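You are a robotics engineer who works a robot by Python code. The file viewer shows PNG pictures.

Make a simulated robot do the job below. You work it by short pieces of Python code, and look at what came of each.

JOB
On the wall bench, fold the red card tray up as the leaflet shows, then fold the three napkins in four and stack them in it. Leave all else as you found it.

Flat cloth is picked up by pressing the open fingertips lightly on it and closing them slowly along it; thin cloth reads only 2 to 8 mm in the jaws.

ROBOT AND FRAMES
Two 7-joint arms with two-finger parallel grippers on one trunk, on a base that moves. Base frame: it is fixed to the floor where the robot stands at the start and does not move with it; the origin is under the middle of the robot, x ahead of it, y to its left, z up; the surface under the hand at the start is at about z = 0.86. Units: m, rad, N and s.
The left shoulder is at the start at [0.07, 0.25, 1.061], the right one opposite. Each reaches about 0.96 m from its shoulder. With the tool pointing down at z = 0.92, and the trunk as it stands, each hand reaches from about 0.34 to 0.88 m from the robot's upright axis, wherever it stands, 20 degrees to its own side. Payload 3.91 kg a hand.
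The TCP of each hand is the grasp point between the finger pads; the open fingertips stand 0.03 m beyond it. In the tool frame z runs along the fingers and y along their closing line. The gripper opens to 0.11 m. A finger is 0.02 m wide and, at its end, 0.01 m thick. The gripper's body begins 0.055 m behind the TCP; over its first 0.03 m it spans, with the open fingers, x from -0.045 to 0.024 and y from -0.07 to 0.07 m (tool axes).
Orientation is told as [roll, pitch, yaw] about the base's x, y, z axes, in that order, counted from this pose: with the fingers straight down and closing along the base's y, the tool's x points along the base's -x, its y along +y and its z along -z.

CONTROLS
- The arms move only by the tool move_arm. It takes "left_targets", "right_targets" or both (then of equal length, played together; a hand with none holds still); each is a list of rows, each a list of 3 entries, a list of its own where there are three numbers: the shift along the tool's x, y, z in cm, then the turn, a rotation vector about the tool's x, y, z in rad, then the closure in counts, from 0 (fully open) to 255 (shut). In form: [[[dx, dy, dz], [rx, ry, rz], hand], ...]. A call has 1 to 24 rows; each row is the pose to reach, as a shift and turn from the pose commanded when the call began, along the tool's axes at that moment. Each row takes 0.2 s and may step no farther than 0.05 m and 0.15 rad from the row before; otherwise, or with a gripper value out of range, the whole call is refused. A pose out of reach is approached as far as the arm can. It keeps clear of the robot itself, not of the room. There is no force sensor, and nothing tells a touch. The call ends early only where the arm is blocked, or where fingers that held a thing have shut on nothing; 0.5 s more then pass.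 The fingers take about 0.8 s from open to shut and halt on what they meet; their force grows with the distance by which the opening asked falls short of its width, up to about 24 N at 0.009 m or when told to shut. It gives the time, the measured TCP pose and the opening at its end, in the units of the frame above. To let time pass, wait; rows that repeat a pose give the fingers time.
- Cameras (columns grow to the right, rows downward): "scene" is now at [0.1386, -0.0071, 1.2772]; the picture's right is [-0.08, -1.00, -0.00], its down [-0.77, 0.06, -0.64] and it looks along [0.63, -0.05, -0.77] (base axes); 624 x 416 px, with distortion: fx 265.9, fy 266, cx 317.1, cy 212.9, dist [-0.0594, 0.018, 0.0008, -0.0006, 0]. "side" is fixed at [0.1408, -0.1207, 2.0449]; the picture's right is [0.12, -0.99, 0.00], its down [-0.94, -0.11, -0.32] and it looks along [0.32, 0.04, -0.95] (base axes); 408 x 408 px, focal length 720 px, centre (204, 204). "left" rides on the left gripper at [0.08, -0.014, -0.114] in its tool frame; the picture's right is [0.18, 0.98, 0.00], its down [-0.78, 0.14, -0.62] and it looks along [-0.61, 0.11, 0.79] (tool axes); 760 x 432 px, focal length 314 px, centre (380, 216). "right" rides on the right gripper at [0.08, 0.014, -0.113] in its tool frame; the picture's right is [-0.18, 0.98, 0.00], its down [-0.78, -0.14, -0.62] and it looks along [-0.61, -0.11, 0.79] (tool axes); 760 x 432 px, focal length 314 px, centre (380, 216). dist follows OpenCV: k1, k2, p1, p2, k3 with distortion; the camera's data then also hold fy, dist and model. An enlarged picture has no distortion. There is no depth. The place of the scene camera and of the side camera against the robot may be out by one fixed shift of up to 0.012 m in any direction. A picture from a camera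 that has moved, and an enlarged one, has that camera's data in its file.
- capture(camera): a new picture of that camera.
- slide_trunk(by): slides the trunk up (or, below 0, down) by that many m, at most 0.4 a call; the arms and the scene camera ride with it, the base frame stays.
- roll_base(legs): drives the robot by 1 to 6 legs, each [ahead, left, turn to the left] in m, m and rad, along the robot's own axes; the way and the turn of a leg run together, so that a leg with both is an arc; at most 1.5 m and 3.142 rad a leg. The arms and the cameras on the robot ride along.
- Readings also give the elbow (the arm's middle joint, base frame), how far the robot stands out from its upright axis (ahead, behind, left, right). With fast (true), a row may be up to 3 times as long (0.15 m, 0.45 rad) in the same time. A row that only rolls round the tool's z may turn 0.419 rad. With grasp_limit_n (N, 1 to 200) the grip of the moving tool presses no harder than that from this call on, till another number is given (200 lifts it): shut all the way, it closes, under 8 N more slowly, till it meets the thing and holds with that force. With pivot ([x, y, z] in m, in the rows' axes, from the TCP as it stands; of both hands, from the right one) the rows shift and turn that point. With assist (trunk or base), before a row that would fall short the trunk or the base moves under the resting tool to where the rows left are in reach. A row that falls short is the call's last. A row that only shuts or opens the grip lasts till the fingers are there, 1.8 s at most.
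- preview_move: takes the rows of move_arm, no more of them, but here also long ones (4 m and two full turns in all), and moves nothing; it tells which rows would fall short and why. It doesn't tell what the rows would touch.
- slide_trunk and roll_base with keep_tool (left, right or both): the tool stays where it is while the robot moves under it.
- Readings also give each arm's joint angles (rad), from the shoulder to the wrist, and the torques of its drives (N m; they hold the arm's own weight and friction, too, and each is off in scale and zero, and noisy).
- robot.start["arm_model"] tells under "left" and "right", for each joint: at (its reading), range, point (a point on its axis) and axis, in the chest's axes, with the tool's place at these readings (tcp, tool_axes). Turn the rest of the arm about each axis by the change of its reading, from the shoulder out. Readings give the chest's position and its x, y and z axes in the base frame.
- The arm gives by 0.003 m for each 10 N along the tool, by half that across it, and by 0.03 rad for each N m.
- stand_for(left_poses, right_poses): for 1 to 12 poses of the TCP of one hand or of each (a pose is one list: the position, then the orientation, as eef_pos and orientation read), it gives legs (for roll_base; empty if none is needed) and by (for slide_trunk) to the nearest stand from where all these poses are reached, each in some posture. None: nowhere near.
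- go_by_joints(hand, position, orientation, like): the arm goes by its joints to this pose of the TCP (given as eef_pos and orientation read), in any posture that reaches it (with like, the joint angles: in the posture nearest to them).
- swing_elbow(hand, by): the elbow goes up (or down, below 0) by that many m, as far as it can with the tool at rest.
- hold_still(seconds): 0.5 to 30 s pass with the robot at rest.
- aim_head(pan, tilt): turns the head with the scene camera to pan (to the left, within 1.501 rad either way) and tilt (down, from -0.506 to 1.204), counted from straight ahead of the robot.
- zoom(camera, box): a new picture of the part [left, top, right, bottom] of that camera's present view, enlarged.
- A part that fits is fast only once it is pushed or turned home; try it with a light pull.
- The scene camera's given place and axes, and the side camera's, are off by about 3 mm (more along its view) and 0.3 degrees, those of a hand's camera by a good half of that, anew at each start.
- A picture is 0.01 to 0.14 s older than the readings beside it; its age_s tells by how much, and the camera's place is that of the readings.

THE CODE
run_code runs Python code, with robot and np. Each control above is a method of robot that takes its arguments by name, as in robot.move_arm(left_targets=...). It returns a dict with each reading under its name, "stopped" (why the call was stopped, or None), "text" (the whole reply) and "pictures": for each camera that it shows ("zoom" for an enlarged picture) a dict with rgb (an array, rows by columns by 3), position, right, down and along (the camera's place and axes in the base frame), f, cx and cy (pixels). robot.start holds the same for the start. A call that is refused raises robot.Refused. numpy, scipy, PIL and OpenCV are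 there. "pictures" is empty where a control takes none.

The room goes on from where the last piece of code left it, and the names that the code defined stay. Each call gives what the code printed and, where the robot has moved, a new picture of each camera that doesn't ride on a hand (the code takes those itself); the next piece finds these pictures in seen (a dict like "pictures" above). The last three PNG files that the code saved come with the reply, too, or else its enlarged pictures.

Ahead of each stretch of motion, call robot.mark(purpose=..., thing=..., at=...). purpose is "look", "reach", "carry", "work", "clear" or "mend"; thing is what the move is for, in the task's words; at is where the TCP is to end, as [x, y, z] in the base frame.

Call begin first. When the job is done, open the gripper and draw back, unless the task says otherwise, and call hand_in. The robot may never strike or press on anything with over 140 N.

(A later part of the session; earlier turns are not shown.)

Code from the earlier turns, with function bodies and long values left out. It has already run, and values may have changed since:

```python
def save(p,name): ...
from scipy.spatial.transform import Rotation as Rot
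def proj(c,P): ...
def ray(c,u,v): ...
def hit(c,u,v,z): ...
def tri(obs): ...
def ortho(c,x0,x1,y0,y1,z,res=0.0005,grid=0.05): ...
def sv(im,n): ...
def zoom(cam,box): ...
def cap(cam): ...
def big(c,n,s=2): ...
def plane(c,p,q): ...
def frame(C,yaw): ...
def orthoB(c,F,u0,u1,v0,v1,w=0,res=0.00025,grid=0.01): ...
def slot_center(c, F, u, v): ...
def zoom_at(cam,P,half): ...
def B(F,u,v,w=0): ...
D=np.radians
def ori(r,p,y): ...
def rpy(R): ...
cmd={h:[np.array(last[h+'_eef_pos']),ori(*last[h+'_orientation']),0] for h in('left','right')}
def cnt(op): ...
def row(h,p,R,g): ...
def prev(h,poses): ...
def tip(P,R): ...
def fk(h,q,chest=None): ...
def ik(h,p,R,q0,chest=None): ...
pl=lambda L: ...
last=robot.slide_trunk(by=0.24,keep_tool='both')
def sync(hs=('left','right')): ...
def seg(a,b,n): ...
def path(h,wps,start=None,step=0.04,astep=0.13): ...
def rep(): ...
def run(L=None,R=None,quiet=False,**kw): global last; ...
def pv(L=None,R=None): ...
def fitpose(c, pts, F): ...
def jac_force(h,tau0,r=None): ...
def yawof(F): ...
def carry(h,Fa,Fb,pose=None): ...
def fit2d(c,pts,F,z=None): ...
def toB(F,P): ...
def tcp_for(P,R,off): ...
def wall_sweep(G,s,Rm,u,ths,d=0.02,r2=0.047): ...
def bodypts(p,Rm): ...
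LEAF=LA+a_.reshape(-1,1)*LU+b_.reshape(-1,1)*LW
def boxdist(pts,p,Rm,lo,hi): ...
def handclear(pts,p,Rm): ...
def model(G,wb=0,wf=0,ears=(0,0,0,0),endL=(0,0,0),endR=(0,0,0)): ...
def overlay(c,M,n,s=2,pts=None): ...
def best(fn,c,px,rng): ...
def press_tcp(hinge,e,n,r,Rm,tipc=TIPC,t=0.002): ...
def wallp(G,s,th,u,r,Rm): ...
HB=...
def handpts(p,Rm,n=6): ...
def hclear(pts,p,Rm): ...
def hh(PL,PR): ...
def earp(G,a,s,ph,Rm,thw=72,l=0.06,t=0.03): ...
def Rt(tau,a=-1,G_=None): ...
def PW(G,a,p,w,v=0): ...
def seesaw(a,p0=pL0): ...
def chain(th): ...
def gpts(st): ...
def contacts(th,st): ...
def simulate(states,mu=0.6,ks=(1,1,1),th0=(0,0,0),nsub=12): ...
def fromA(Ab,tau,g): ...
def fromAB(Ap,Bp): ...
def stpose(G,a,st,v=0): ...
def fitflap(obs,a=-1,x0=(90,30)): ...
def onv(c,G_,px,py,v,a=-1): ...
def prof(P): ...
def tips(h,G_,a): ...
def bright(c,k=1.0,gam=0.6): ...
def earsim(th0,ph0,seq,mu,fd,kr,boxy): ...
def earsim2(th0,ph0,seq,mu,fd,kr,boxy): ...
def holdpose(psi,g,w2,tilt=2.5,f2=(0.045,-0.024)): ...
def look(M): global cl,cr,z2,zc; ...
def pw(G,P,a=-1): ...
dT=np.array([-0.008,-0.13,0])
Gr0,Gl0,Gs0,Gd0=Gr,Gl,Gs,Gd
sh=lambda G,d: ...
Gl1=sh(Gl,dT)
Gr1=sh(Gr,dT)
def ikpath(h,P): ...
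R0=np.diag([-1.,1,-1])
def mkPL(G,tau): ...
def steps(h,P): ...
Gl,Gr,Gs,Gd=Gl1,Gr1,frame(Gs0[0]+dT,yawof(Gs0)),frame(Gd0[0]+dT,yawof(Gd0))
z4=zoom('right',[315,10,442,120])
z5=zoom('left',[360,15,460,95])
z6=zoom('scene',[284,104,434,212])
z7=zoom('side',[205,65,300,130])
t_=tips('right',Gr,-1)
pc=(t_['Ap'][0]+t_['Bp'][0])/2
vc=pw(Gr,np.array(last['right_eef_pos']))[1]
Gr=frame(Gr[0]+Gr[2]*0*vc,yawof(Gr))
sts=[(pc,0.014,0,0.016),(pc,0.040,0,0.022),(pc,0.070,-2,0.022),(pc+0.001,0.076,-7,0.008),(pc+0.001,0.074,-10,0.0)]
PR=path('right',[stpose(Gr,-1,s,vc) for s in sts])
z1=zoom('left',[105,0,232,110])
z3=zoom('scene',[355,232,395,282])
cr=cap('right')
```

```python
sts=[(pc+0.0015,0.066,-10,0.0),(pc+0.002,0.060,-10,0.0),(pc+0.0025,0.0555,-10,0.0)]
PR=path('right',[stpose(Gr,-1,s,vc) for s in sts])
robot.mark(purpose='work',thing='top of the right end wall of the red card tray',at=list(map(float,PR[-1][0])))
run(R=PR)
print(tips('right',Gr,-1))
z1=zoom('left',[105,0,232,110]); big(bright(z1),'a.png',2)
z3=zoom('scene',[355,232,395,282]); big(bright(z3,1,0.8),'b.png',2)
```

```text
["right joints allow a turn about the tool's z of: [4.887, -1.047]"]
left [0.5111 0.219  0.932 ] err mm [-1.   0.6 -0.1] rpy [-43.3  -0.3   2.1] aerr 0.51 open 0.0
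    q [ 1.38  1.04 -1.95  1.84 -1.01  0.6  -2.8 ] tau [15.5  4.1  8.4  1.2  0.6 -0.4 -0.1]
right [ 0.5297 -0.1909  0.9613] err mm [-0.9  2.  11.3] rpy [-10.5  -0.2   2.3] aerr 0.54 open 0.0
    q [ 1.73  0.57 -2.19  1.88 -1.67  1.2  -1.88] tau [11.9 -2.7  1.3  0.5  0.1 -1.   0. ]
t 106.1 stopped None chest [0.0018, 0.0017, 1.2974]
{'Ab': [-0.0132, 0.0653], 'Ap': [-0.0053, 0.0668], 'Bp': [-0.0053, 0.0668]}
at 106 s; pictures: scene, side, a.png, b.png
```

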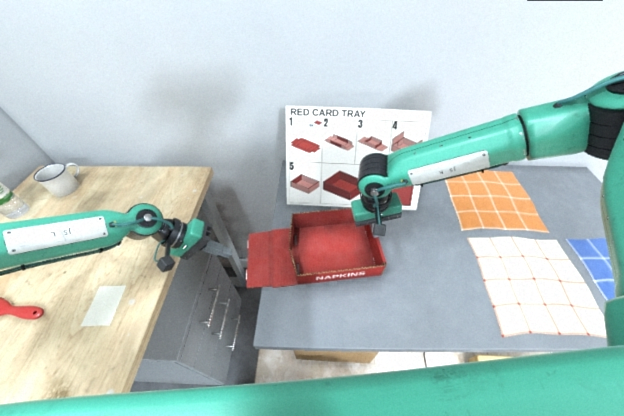

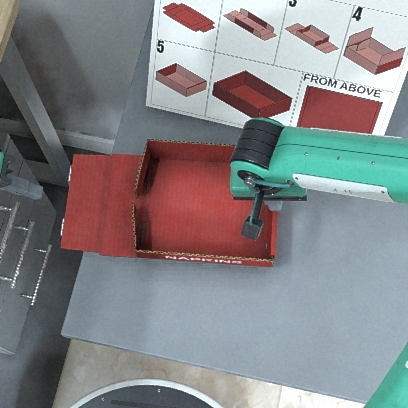

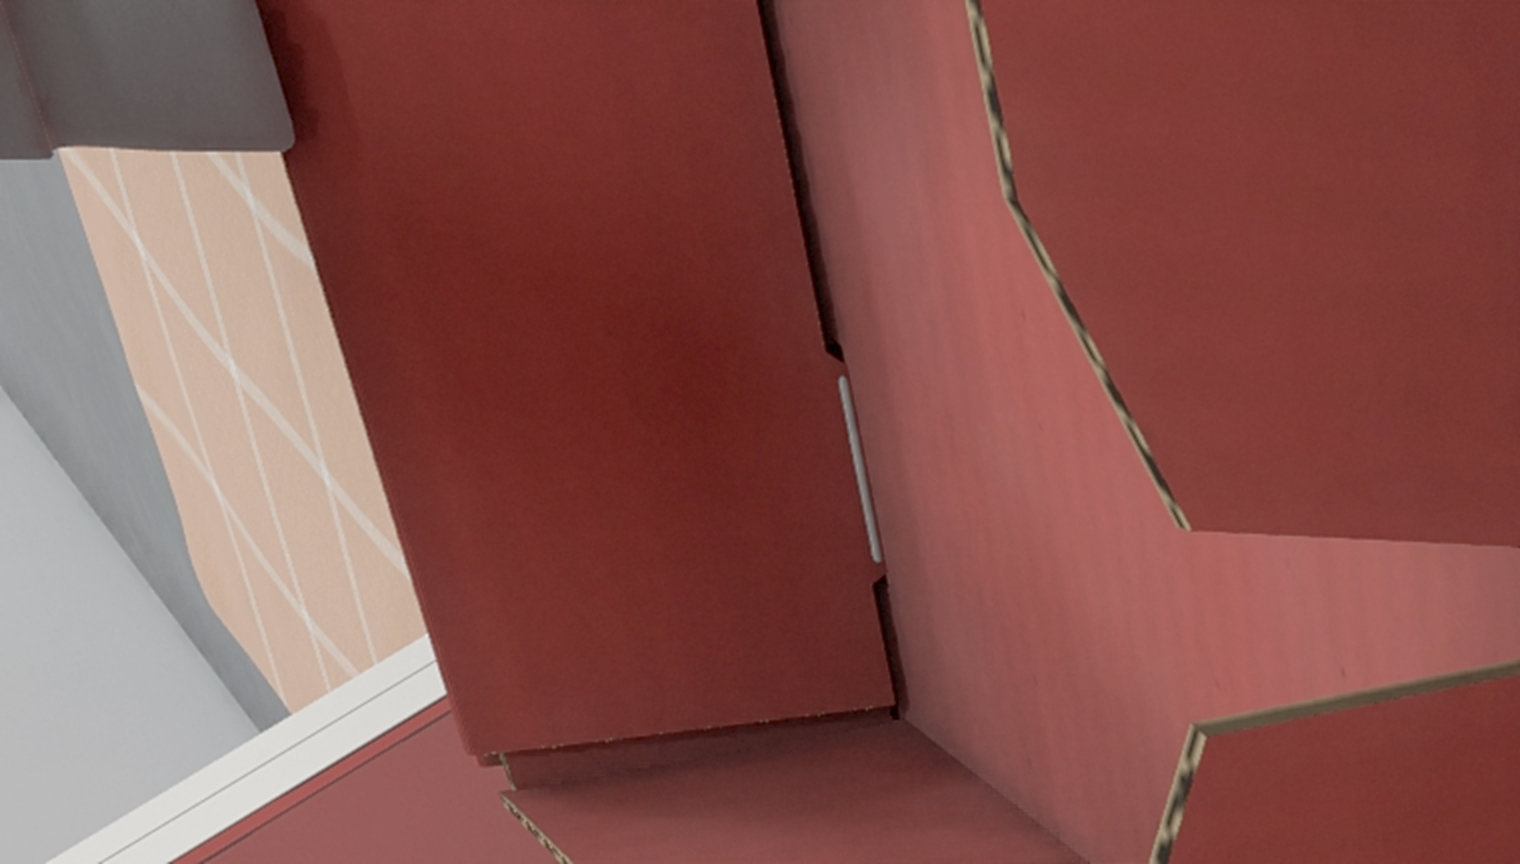

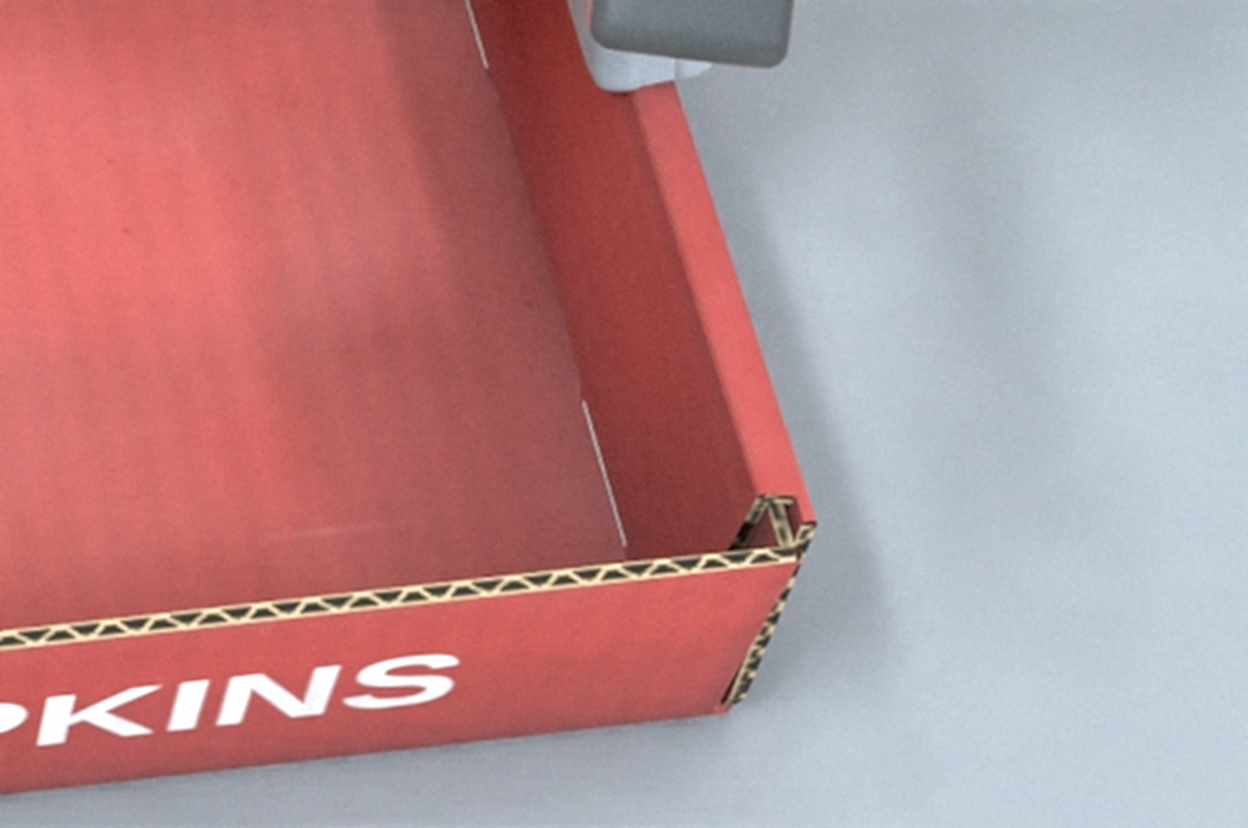

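```python
print(HB)
def Rg(G,roll,pitch,spin): return Rot.from_euler('z',yawof(G)).as_matrix()@Rot.from_euler('x',D(roll)).as_matrix()@Rot.from_euler('y',D(pitch)).as_matrix()@Rot.from_euler('z',D(spin)).as_matrix()@R0
def wristgap(PLp,PRp):
    ql=ik('left',PLp[0],PLp[1],np.array([1.6,0.4,-2.2,1.7,-1.5,0.8,-2.3]))[0]; qr=ik('right',PRp[0],PRp[1],np.array(last['right_joint angles']))[0]
    return np.linalg.norm(fk('left',ql)[2][5]-fk('right',qr)[2][5]).round(3), ql.round(2), qr.round(2)
for pit in (0,-15):
  for tau,spin in ((15,-40),(20,-30),(20,-45),(25,-30)):
    Rr_=Rg(Gr,0,pit,0); Rl_=Rg(Gl,-tau,0,spin)
    a=(tip(PW(Gl,-1,-0.0075,0.052,0.068),Rl_),Rl_,255); b=(tip(PW(Gr,-1,pc,0.012,-0.05),Rr_),Rr_,255)
    print(pit,tau,spin,hh([a],[b]),wristgap(a,b),round(handclear(LEAF,a[0],a[1]),3), Rr_[:,2].round(2))
```

```text
[([-0.045, -0.07, -0.12], [0.024, 0.07, -0.055]), ([-0.05, -0.05, -0.24], [0.05, 0.05, -0.12]), ([0.04, -0.035, -0.155], [0.115, 0.035, -0.105])]
0 15 -40 [0.] (np.float64(0.138), array([ 1.51, -0.11, -1.98,  1.14, -1.35,  0.93, -2.61]), array([ 1.62,  0.7 , -2.21,  1.96, -1.79,  1.  , -1.86])) 0.08 [ 0.  0. -1.]
0 20 -30 [0.] (np.float64(0.147), array([ 1.5 , -0.06, -1.97,  1.19, -1.35,  0.85, -2.45]), array([ 1.62,  0.7 , -2.21,  1.96, -1.79,  1.  , -1.86])) 0.083 [ 0.  0. -1.]
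0 20 -45 [0.001] (np.float64(0.147), array([ 1.49, -0.06, -1.96,  1.19, -1.37,  0.86, -2.71]), array([ 1.62,  0.7 , -2.21,  1.96, -1.79,  1.  , -1.86])) 0.077 [ 0.  0. -1.]
0 25 -30 [0.005] (np.float64(0.156), array([ 1.48, -0.01, -1.95,  1.23, -1.36,  0.77, -2.47]), array([ 1.62,  0.7 , -2.21,  1.96, -1.79,  1.  , -1.86])) 0.081 [ 0.  0. -1.]
-15 15 -40 [0.017] (np.float64(0.19), array([ 1.51, -0.11, -1.98,  1.14, -1.35,  0.93, -2.61]), array([ 1.55,  0.76, -2.19,  2.11, -2.25,  1.03, -1.57])) 0.08 [ 0.26  0.01 -0.97]
-15 20 -30 [0.01] (np.float64(0.196), array([ 1.5 , -0.06, -1.97,  1.19, -1.35,  0.85, -2.45]), array([ 1.55,  0.76, -2.19,  2.11, -2.25,  1.03, -1.57])) 0.083 [ 0.26  0.01 -0.97]
-15 20 -45 [0.032] (np.float64(0.196), array([ 1.49, -0.06, -1.96,  1.19, -1.37,  0.86, -2.71]), array([ 1.55,  0.76, -2.19,  2.11, -2.25,  1.03, -1.57])) 0.077 [ 0.26  0.01 -0.97]
-15 25 -30 [0.015] (np.float64(0.203), array([ 1.48, -0.01, -1.95,  1.23, -1.36,  0.77, -2.47]), array([ 1.55,  0.76, -2.19,  2.11, -2.25,  1.03, -1.57])) 0.081 [ 0.26  0.01 -0.97]
at 106 s; pictures: none, as the robot has not moved
```

```python
z1=zoom('left',[0,0,200,114]); 
pR=np.array(last['right_eef_pos']); RR=ori(*last['right_orientation'])
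def box_polys(lo,hi,p,Rm):
    out={}
    for k,y in enumerate((lo[1],hi[1])):
        out['s%d'%k]=np.array([p+Rm@np.array([x,y,z]) for x,z in((lo[0],lo[2]),(hi[0],lo[2]),(hi[0],hi[2]),(lo[0],hi[2]))])
    return out
M_=box_polys([-0.045,-0.07,-0.085],[0.024,0.07,-0.055],pR,RR)
M_['f']=np.array([pR+RR@np.array([x,0.01,z]) for x,z in((-0.01,-0.055),(0.01,-0.055),(0.01,0.03),(-0.01,0.03))])
overlay(bright(z1),M_,'a.png',2)
z3=zoom('scene',[340,170,420,250]); overlay(z3,M_,'b.png',2)
pL=np.array(last['left_eef_pos']); RL=ori(*last['left_orientation'])
z4=zoom('scene',[150,200,260,290]); overlay(z4,box_polys([-0.045,-0.07,-0.085],[0.024,0.07,-0.055],pL,RL),'c.png',2)
```

```text
at 106 s; pictures: a.png, b.png, c.png
```

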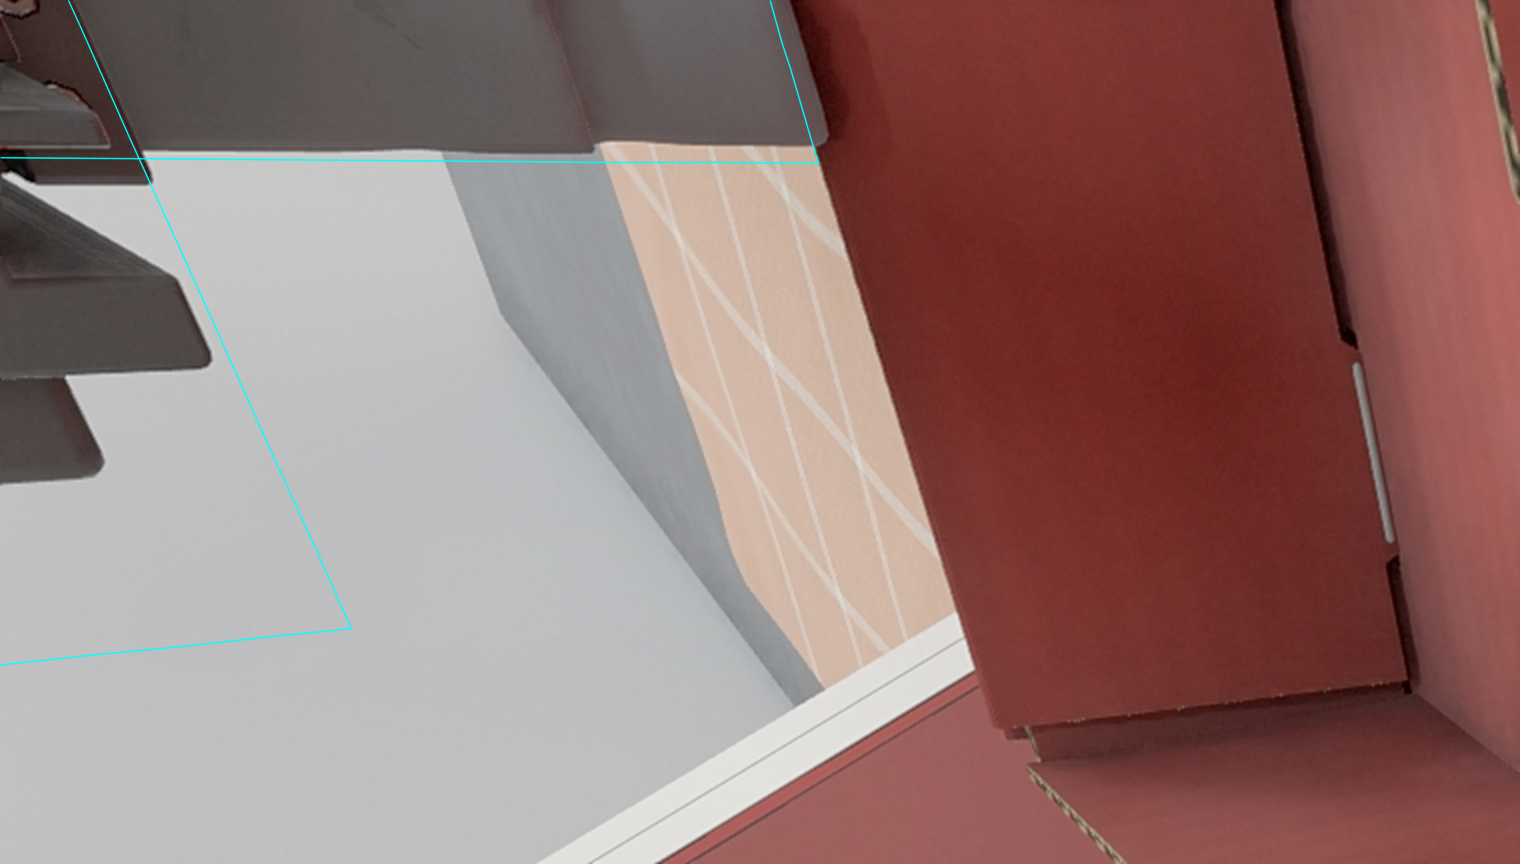

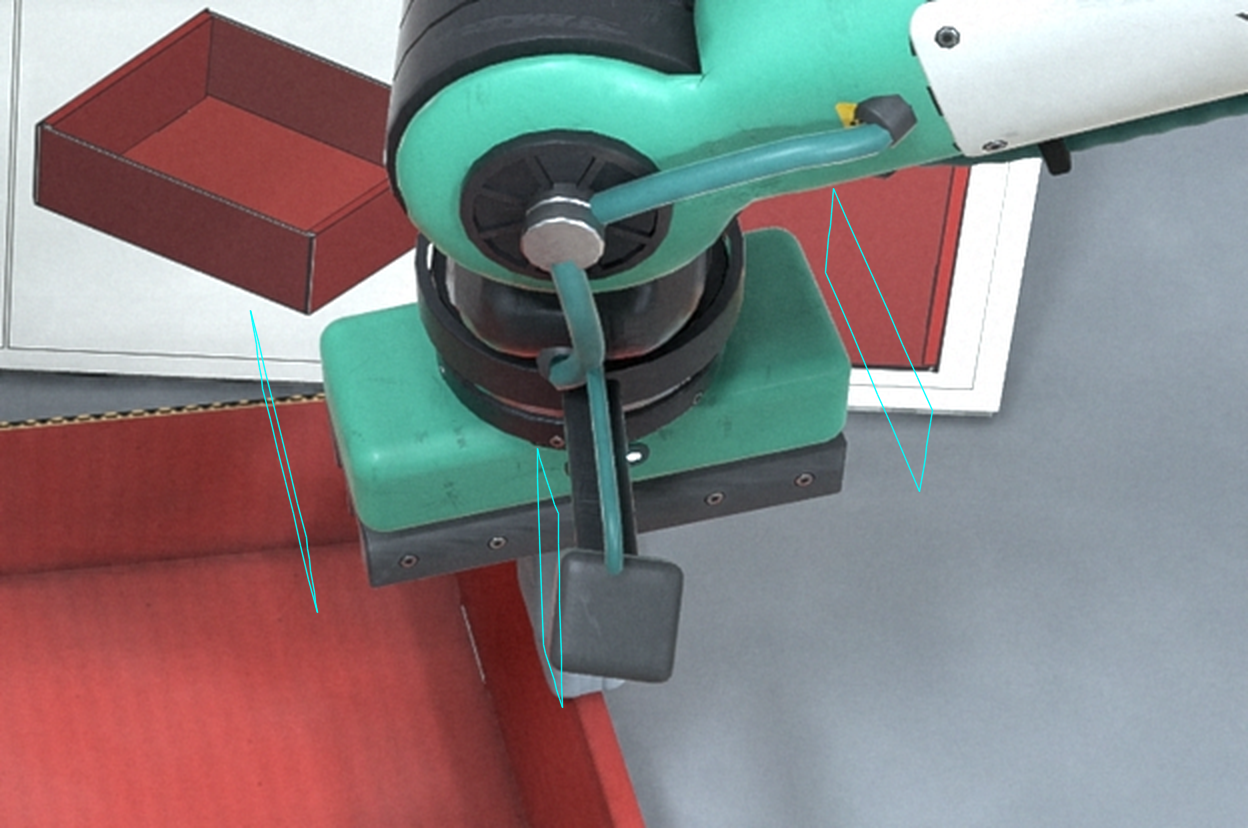

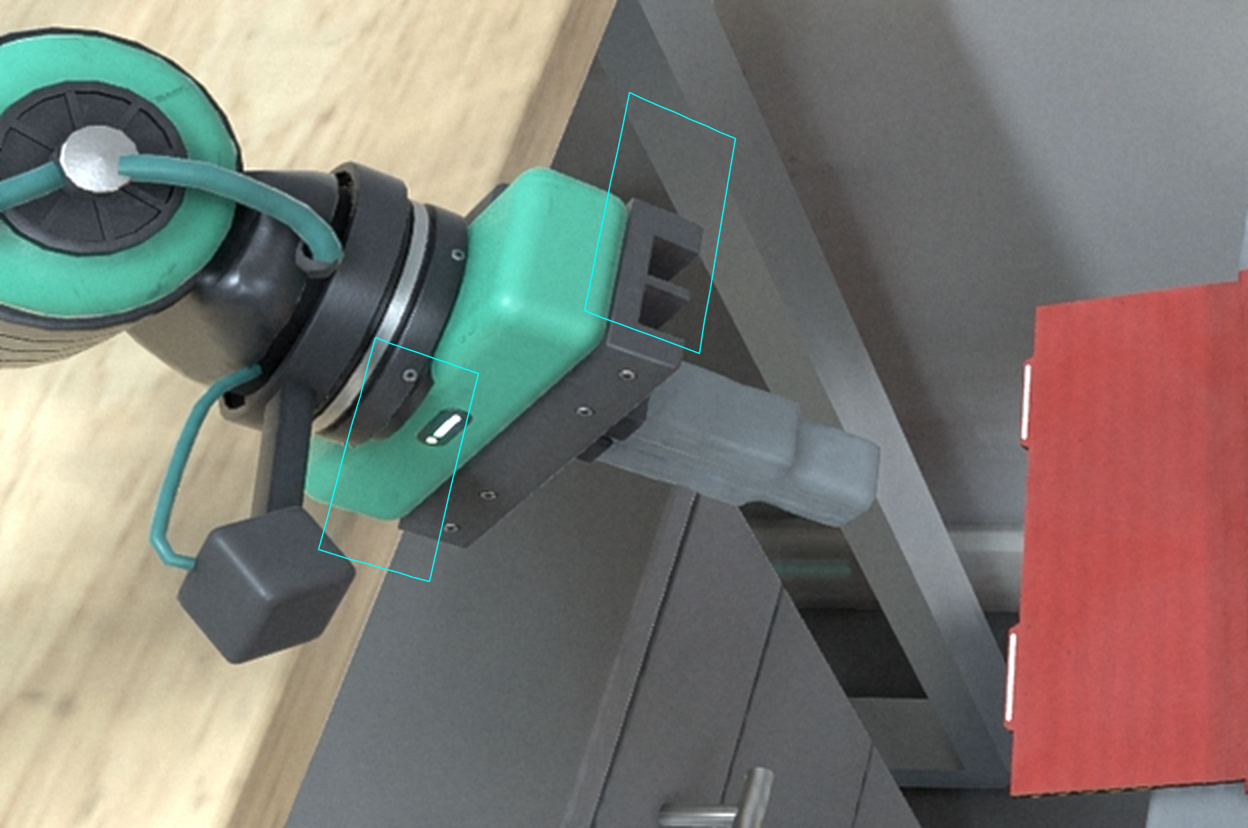

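```python
def palmpose(G,a,p,beta,wr,vt,g=0.0,zr=-0.056):
    """rail edge at height wr; fingertip centre at v=vt; beta<0 leans towards the robot"""
    Rm=Rg(G,0,beta,0); e=np.array([0.024*(1 if beta<0 else -1),0,zr-0.03])
    T_=PW(G,a,p,0,vt); T_[2]=G[0][2]+wr-(Rm@e)[2]
    return (tip(T_,Rm),Rm,cnt(g))
for beta,vt in((-43,0.02),(43,-0.03)):
    e=palmpose(Gr,-1,pc,beta,0.052,vt)
    P=path('right',[(cmd['right'][0]+np.array([0,0,0.02]),None,None),e])
    print(beta,e[0].round(3),'tip w',pw(Gr,e[0]+0.03*e[1][:,2]),handclear(LEAF,e[0],e[1])); pv(R=P); print(ikpath('right',P)[-1].round(2))
    e=palmpose(Gl,1,-0.005,beta,0.052,vt)
    P=path('left',[stpose(Gl,1,(-0.004,0.05,0,0)),e])
    pv(L=P); print(ikpath('left',P)[-1].round(2),handclear(LEAF,e[0],e[1]))
```

```text
-43 [ 0.53  -0.196  0.892] tip w [-0.006   0.02    0.0055] 0.17521031489337235
right 7 right hand would fall short: row 7 (row 7: joint 5 at its end (1 is at the shoulder); short by 0.006 m and 0.052 rad; another posture of the arm reaches the last pose; with assist the robot looks for a place from which the rows are in reach)
[ 1.59  0.61 -2.4   2.06 -2.81  1.07 -1.08]
left 12 every row is in reach
[ 1.56  0.12 -2.35  1.91 -2.62  1.28 -0.81] 0.20910054930200342
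43 [ 0.52  -0.196  0.892] tip w [-0.0061 -0.03    0.0055] 0.04056793155467529
right 7 every row is in reach
[ 1.41  0.46 -2.06  1.27 -1.03  1.57 -2.49]
left 12 every row is in reach
[ 1.37  0.17 -2.    1.15 -0.93  1.5  -2.26] 0.07442950868220431
at 106 s; pictures: scene, side
```

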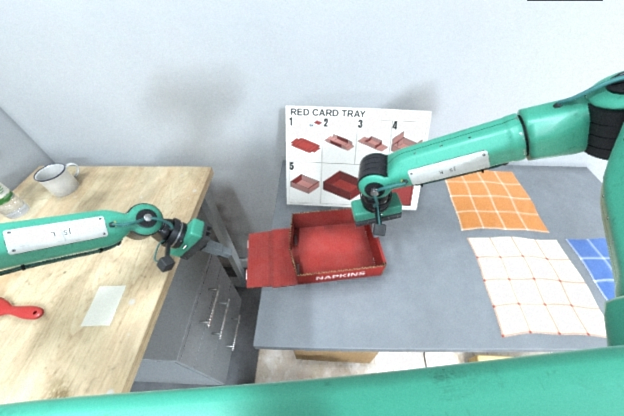

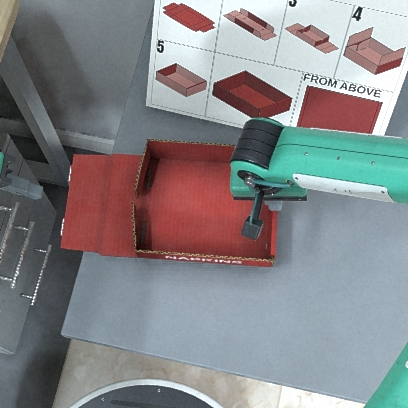

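```python
def slant(G,a,p,roll,beta,wt,vt,g):
    Rm=Rg(G,roll,beta,0); return (tip(PW(G,a,p,wt,vt),Rm),Rm,cnt(g))
wp=[slant(Gr,-1,pc,7,3,0.074,0.0,0.012) if False else slant(Gr,-1,pc,-7,4,0.075,0.0,0.016),
    slant(Gr,-1,pc,-3,10,0.074,-0.008,0.028),
    slant(Gr,-1,pc,0,17,0.062,-0.018,0.028),
    slant(Gr,-1,pc,0,36,0.034,-0.047,0.028),
    palmpose(Gr,-1,pc,43,0.070,-0.058,0.02),
    palmpose(Gr,-1,pc,43,0.069,-0.058,0.0),
    palmpose(Gr,-1,pc,43,0.067,-0.058,0.0),
    palmpose(Gr,-1,pc,43,0.058,-0.058,0.0),
    palmpose(Gr,-1,pc,43,0.049,-0.058,0.0)]
PR=path('right',wp); print(len(PR),steps('right',PR),min(handclear(LEAF,p,Rm) for p,Rm,g in PR))
robot.mark(purpose='work',thing='right end wall of the red card tray (tabs into slots)',at=list(map(float,PR[-1][0])))
run(R=PR)
print(tips('right',Gr,-1))
z1=zoom('left',[105,0,232,110]); big(bright(z1),'a.png',2)
z3=zoom('scene',[340,205,410,282]); big(bright(z3,1,0.8),'b.png',2)
cr=cap('right'); big(bright(cr,1,0.8),'c.png',2)
```

```text
12 (np.float64(0.02), 0.126) 0.06277992806628774
["right joints allow a turn about the tool's z of: [5.585, -0.698]", 'stopped in row 8 (right hand): the arm was blocked; the commanded pose is now the measured one']
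STOPPED stopped in row 8 (right hand): the arm was blocked; the commanded pose is now the measured one
left [0.5115 0.2173 0.9305] err mm [-0.6 -1.1 -1.6] rpy [-43.2  -0.2   2.1] aerr 0.39 open 0.0
    q [ 1.41  1.04 -1.98  1.85 -1.    0.59 -2.81] tau [16.2  3.8  8.1  0.7  0.6 -0.3 -0.1]
right [ 0.5216 -0.1941  0.9626] err mm [29.1  3.  73.2] rpy [ 2.4 27.8  2.8] aerr 15.36 open 0.0278
    q [ 1.62  0.6  -2.07  1.61 -1.13  1.38 -2.33] tau [26.4 -1.3  5.4  1.4  0.2  0.2  0. ]
t 108.0 stopped stopped in row 8 (right hand): the arm was blocked; the commanded pose is now the measured one chest [0.0048, -0.0001, 1.295]
{'Ab': [-0.0309, 0.0719], 'Ap': [-0.0229, 0.0716], 'Bp': [0.0049, 0.0706]}
at 108 s; pictures: scene, side, a.png, b.png, c.png
```

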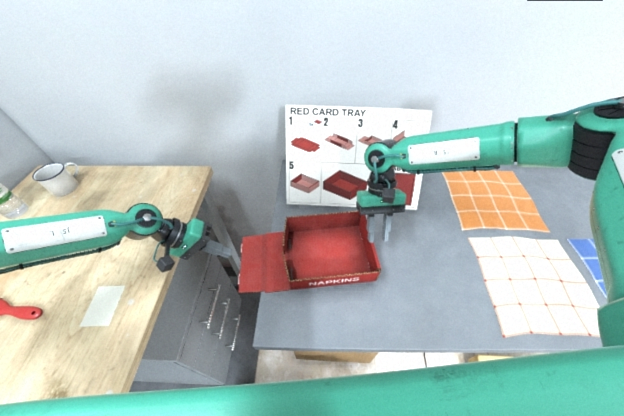

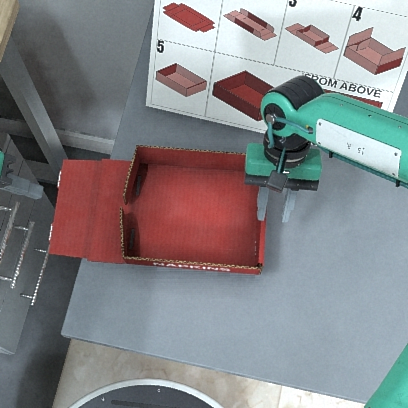

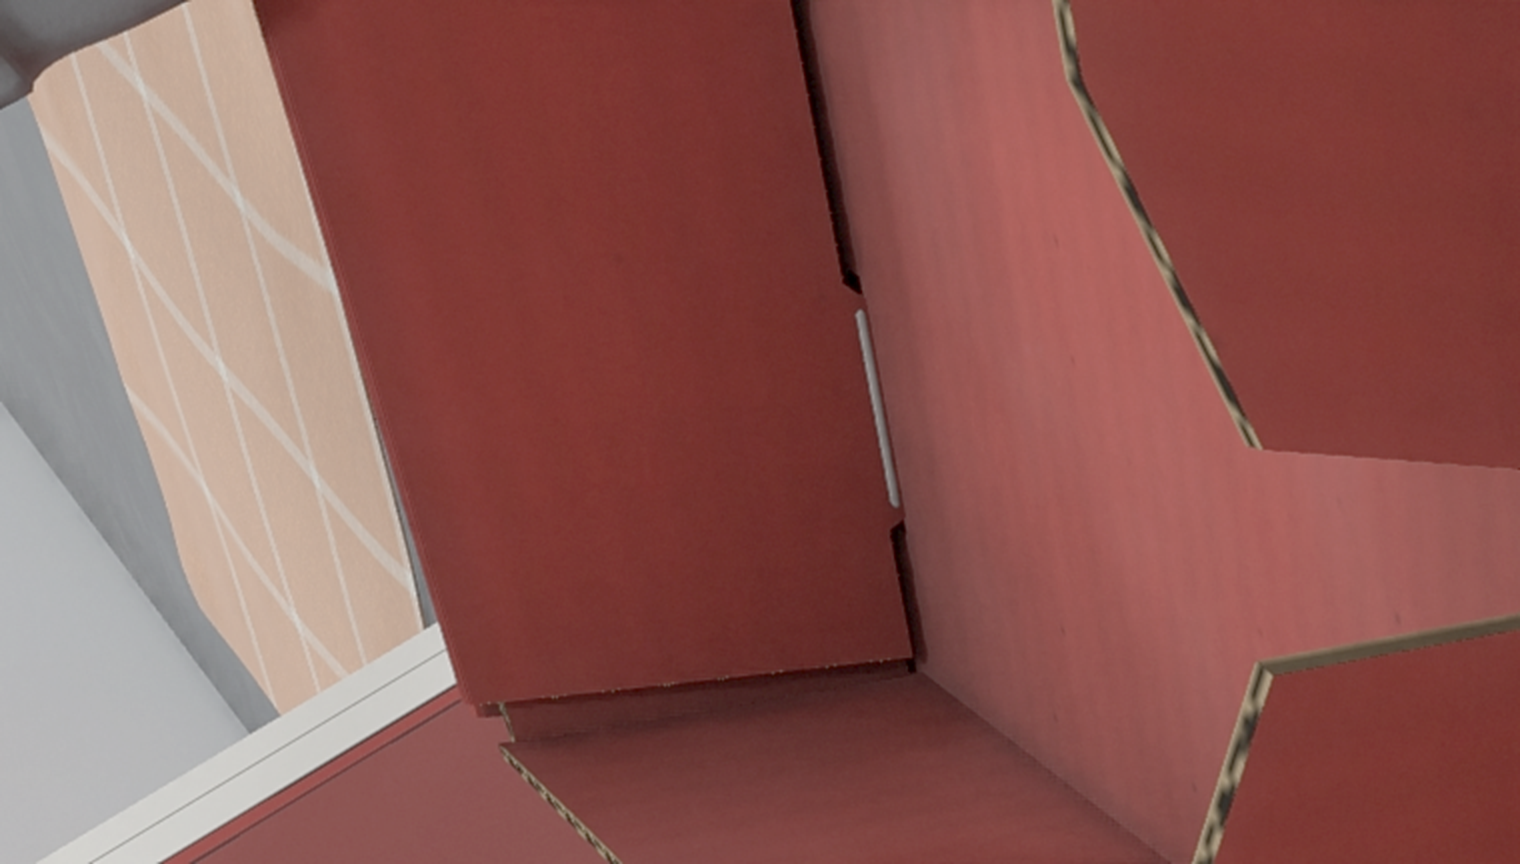

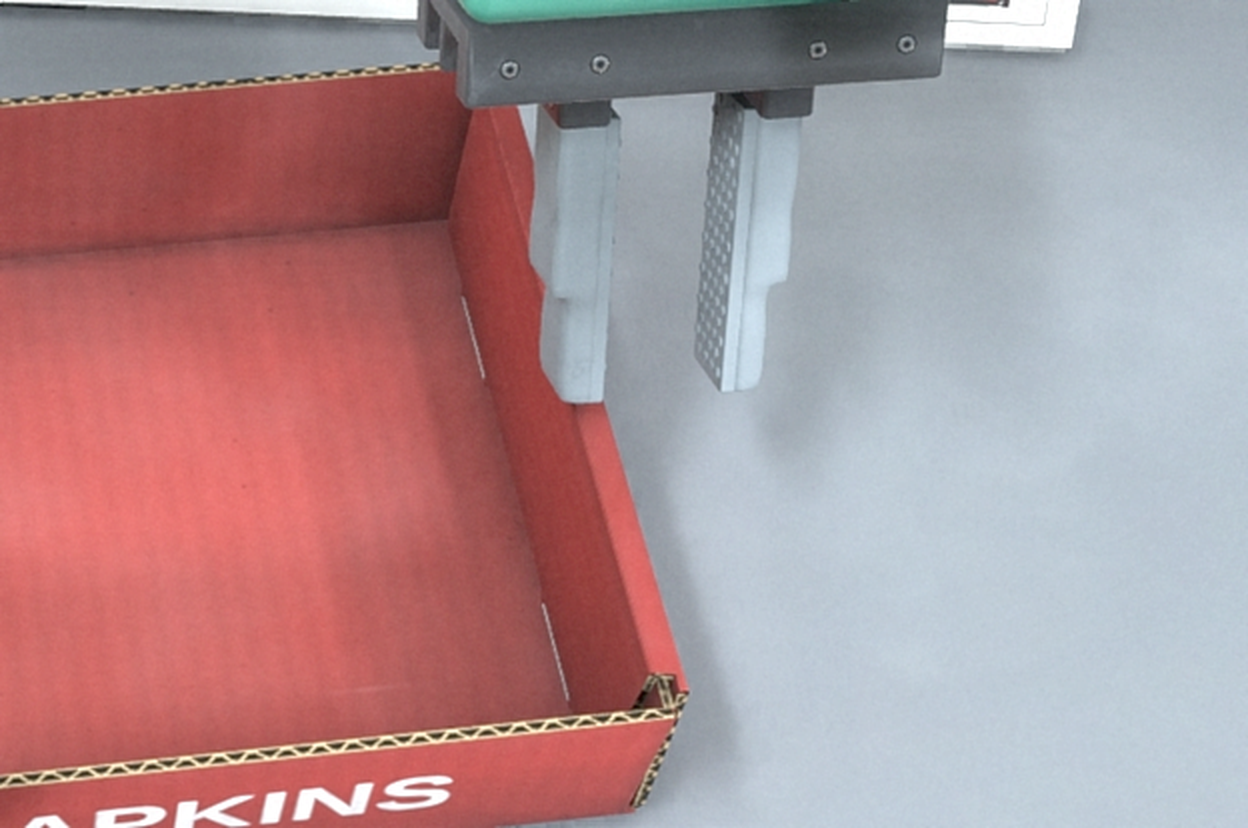

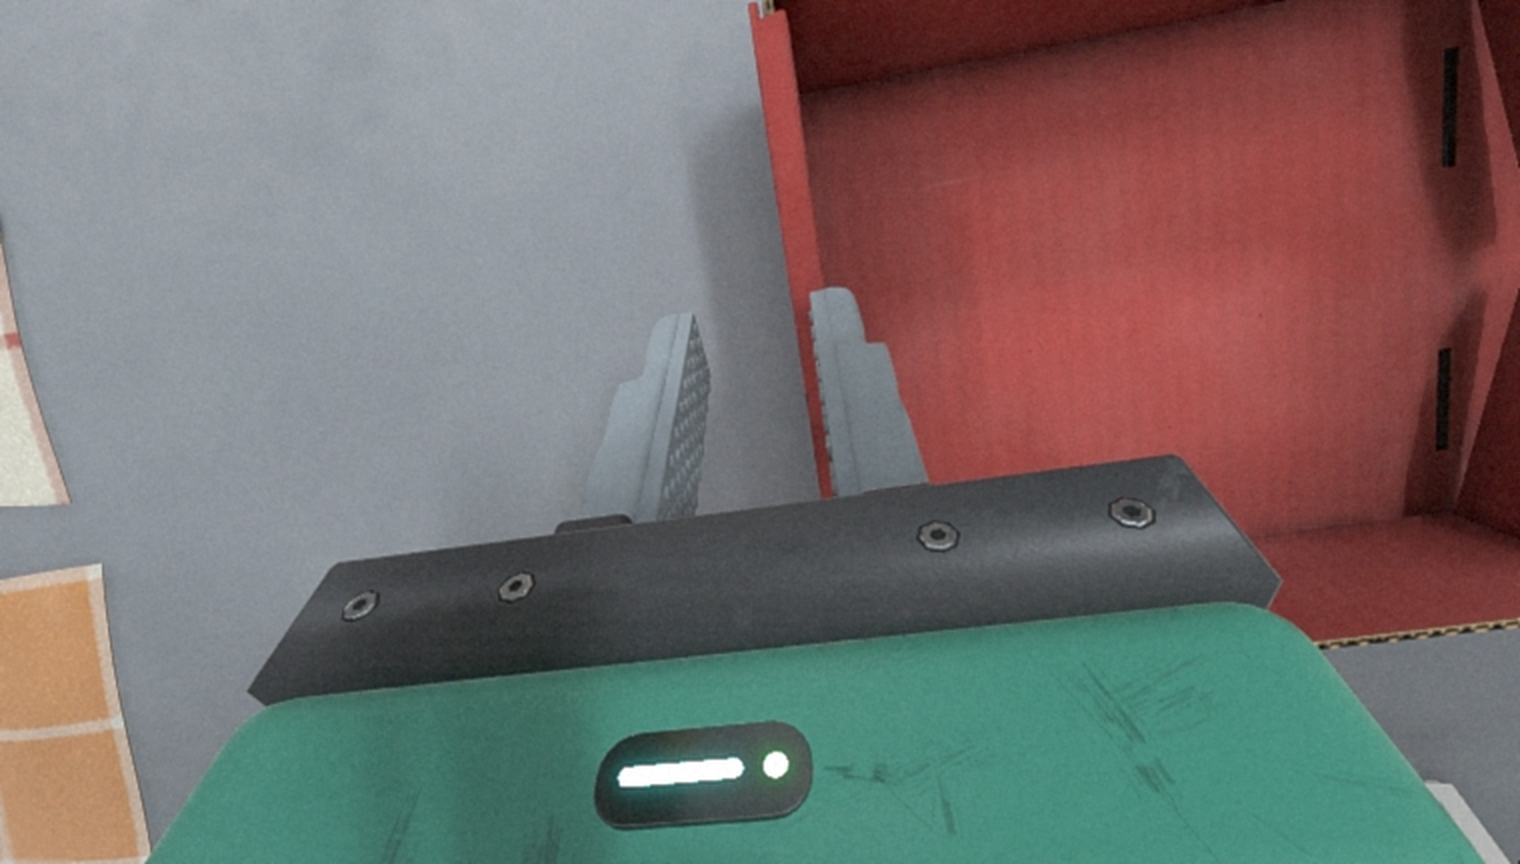

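```python
zc=zoom('scene',[235,185,400,295]); big(zc,'a.png',2)
z2=zoom('side',[45,100,305,300]); big(z2,'b.png',3)
print(last['text'])
```

```text
time_s: 108.0
left_eef_pos: [0.5115, 0.2173, 0.9305]
left_orientation: [-0.754, -0.003, 0.037]
left_opening: 0.0
left_joint angles: [1.408, 1.04, -1.979, 1.848, -1.0, 0.588, -2.806]
left_joint torques: [16.22, 3.78, 8.1, 0.66, 0.6, -0.29, -0.13]
left_elbow: [0.2839, 0.5862, 1.252]
right_eef_pos: [0.5216, -0.1941, 0.9626]
right_orientation: [0.042, 0.485, 0.049]
right_opening: 0.0278
right_joint angles: [1.616, 0.604, -2.066, 1.611, -1.133, 1.379, -2.328]
right_joint torques: [26.37, -1.3, 5.37, 1.37, 0.24, 0.16, 0.01]
right_elbow: [0.4089, -0.4629, 1.3011]
right joints allow a turn about the tool's z of: [5.585, -0.698]
trunk travel left (down, up): [-0.731, 0.209]
robot x, y, heading: [-0.0008, 0.0003, 0.002]
stands out: [0.68, 0.29, 0.67, 0.55]
chest position: [0.0048, -0.0001, 1.295]
chest axes: [[1.0, 0.0, -0.0038], [0.0, 1.0, -0.0001], [0.0038, 0.0001, 1.0]]
head pan, tilt: [-0.077, 0.878]
stopped in row 8 (right hand): the arm was blocked; the commanded pose is now the measured one
at 108 s; pictures: a.png, b.png
```

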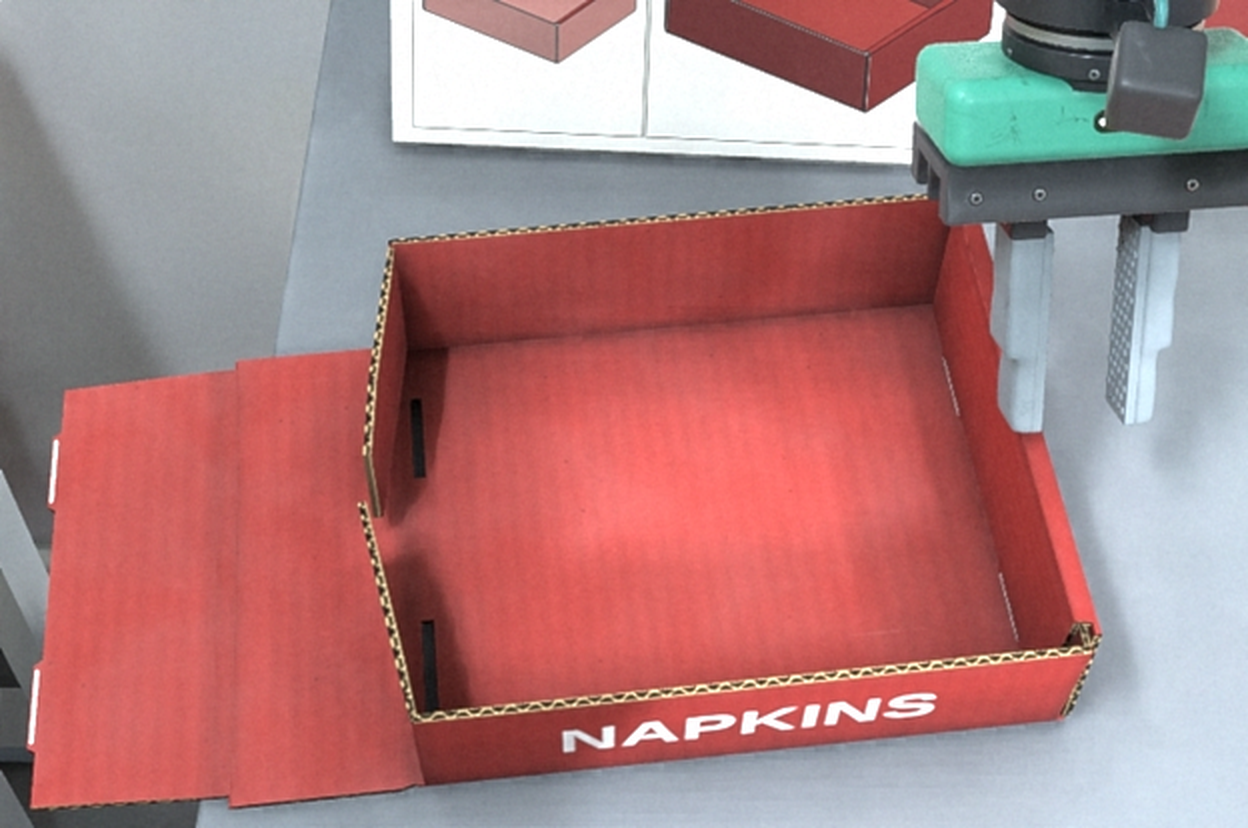

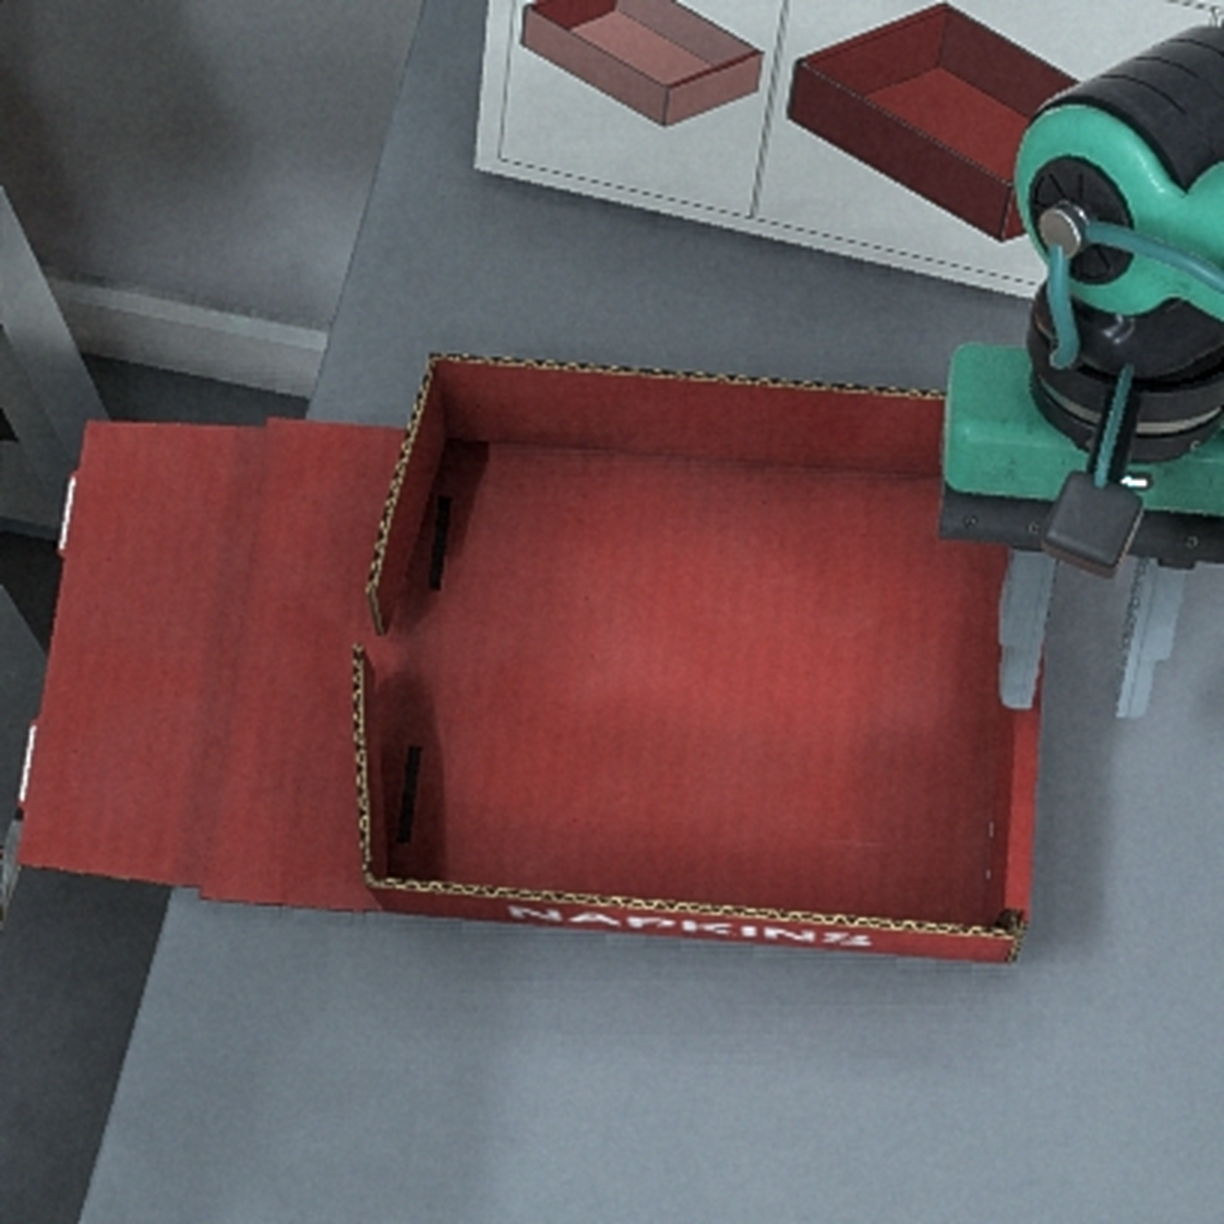

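```python
Gs=fit2d(zc,[(0.1074,0.0489,0,418/2,438/2),(0.1074,-0.031,0,428/2,620/2),(0.2455,0.087,0,65/2,390/2),(0.2455,-0.087,0,32/2,803/2),(-0.105,0.0915,0,934/2,303/2),(-0.111,-0.0935,-0.002,1060/2,718/2)],Gs,z=Gs[0][2])
Gd=fit2d(z2,[(0.1074,0.0489,0,440/3,543/3),(0.1074,-0.0489,0,409/3,794/3),(0.2455,0.087,0,87/3,421/3),(0.2455,-0.087,0,20/3,862/3),(-0.114,-0.094,-0.002,1016/3,962/3)],Gd,z=Gd[0][2])
print((Gs[0]-Gs0[0]-dT).round(4),(Gd[0]-Gd0[0]-dT).round(4),np.degrees([yawof(Gs0),yawof(Gd0)]))
Grn=fit2d(cr,[(0.1074,-0.0489,0,1450/2,107/2),(0.1074,0.0489,0,1443/2,399/2),(-0.115,-0.094,0.0635,749/2,5/2),(-0.1065,-0.09,0.065,787/2,11/2)],Gr,z=Gr[0][2])
print((Grn[0]-Gr1[0]).round(4))
for u_,v_,w_ in((795,300,0.0635),(817,480,0.0635),(822,280,0.065),(770,130,0.0635),(803,130,0.065)): print(pw(Grn,hit(cr,u_/2,v_/2,Gr[0][2]+w_)))
print(tips('right',Grn,-1),pw(Grn,np.array(last['right_eef_pos'])))
cl=cap('left'); overlay(cl,model(frame(Gl1[0]+np.array([-0.012,0.017,0]),yawof(Gd)),wb=85,wf=83,ears=(80,80,90,90),endR=(90,90,90)),'a.png',2)
```

```text
fit [ 0.521  -0.0686  0.862 ] 1.97 res [ 0.5 -1.4  0.5 -0.1  0.2 -1.7 -0.4  2.3 -0.5 -1.4 -0.4  1.3]
fit [ 0.516  -0.0654  0.862 ] 2.16 res [ 0.2 -0.7  0.9 -0.3 -0.  -0.6 -0.4  1.2 -0.7  0.2]
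[-0.0102  0.0161  0.    ] [-0.0097  0.0168  0.    ] [2.3 2.3]
fit [ 0.5144 -0.0668  0.865 ] 2.18 res [-2.   0.2 -0.9 -1.3  1.6 -0.2  0.7  0.5]
[-0.0112  0.0209  0.    ]
[ 0.0017 -0.0211  0.0635]
[0.0033 0.029  0.0635]
[-0.0061 -0.025   0.065 ]
[ 0.0014 -0.0644  0.0635]
[-0.0069 -0.0625  0.065 ]
{'Ab': [-0.0095, 0.0719], 'Ap': [-0.0015, 0.0716], 'Bp': [0.0262, 0.0706]} [0.0134 0.0023 0.0976]
at 108 s; pictures: a.png
```

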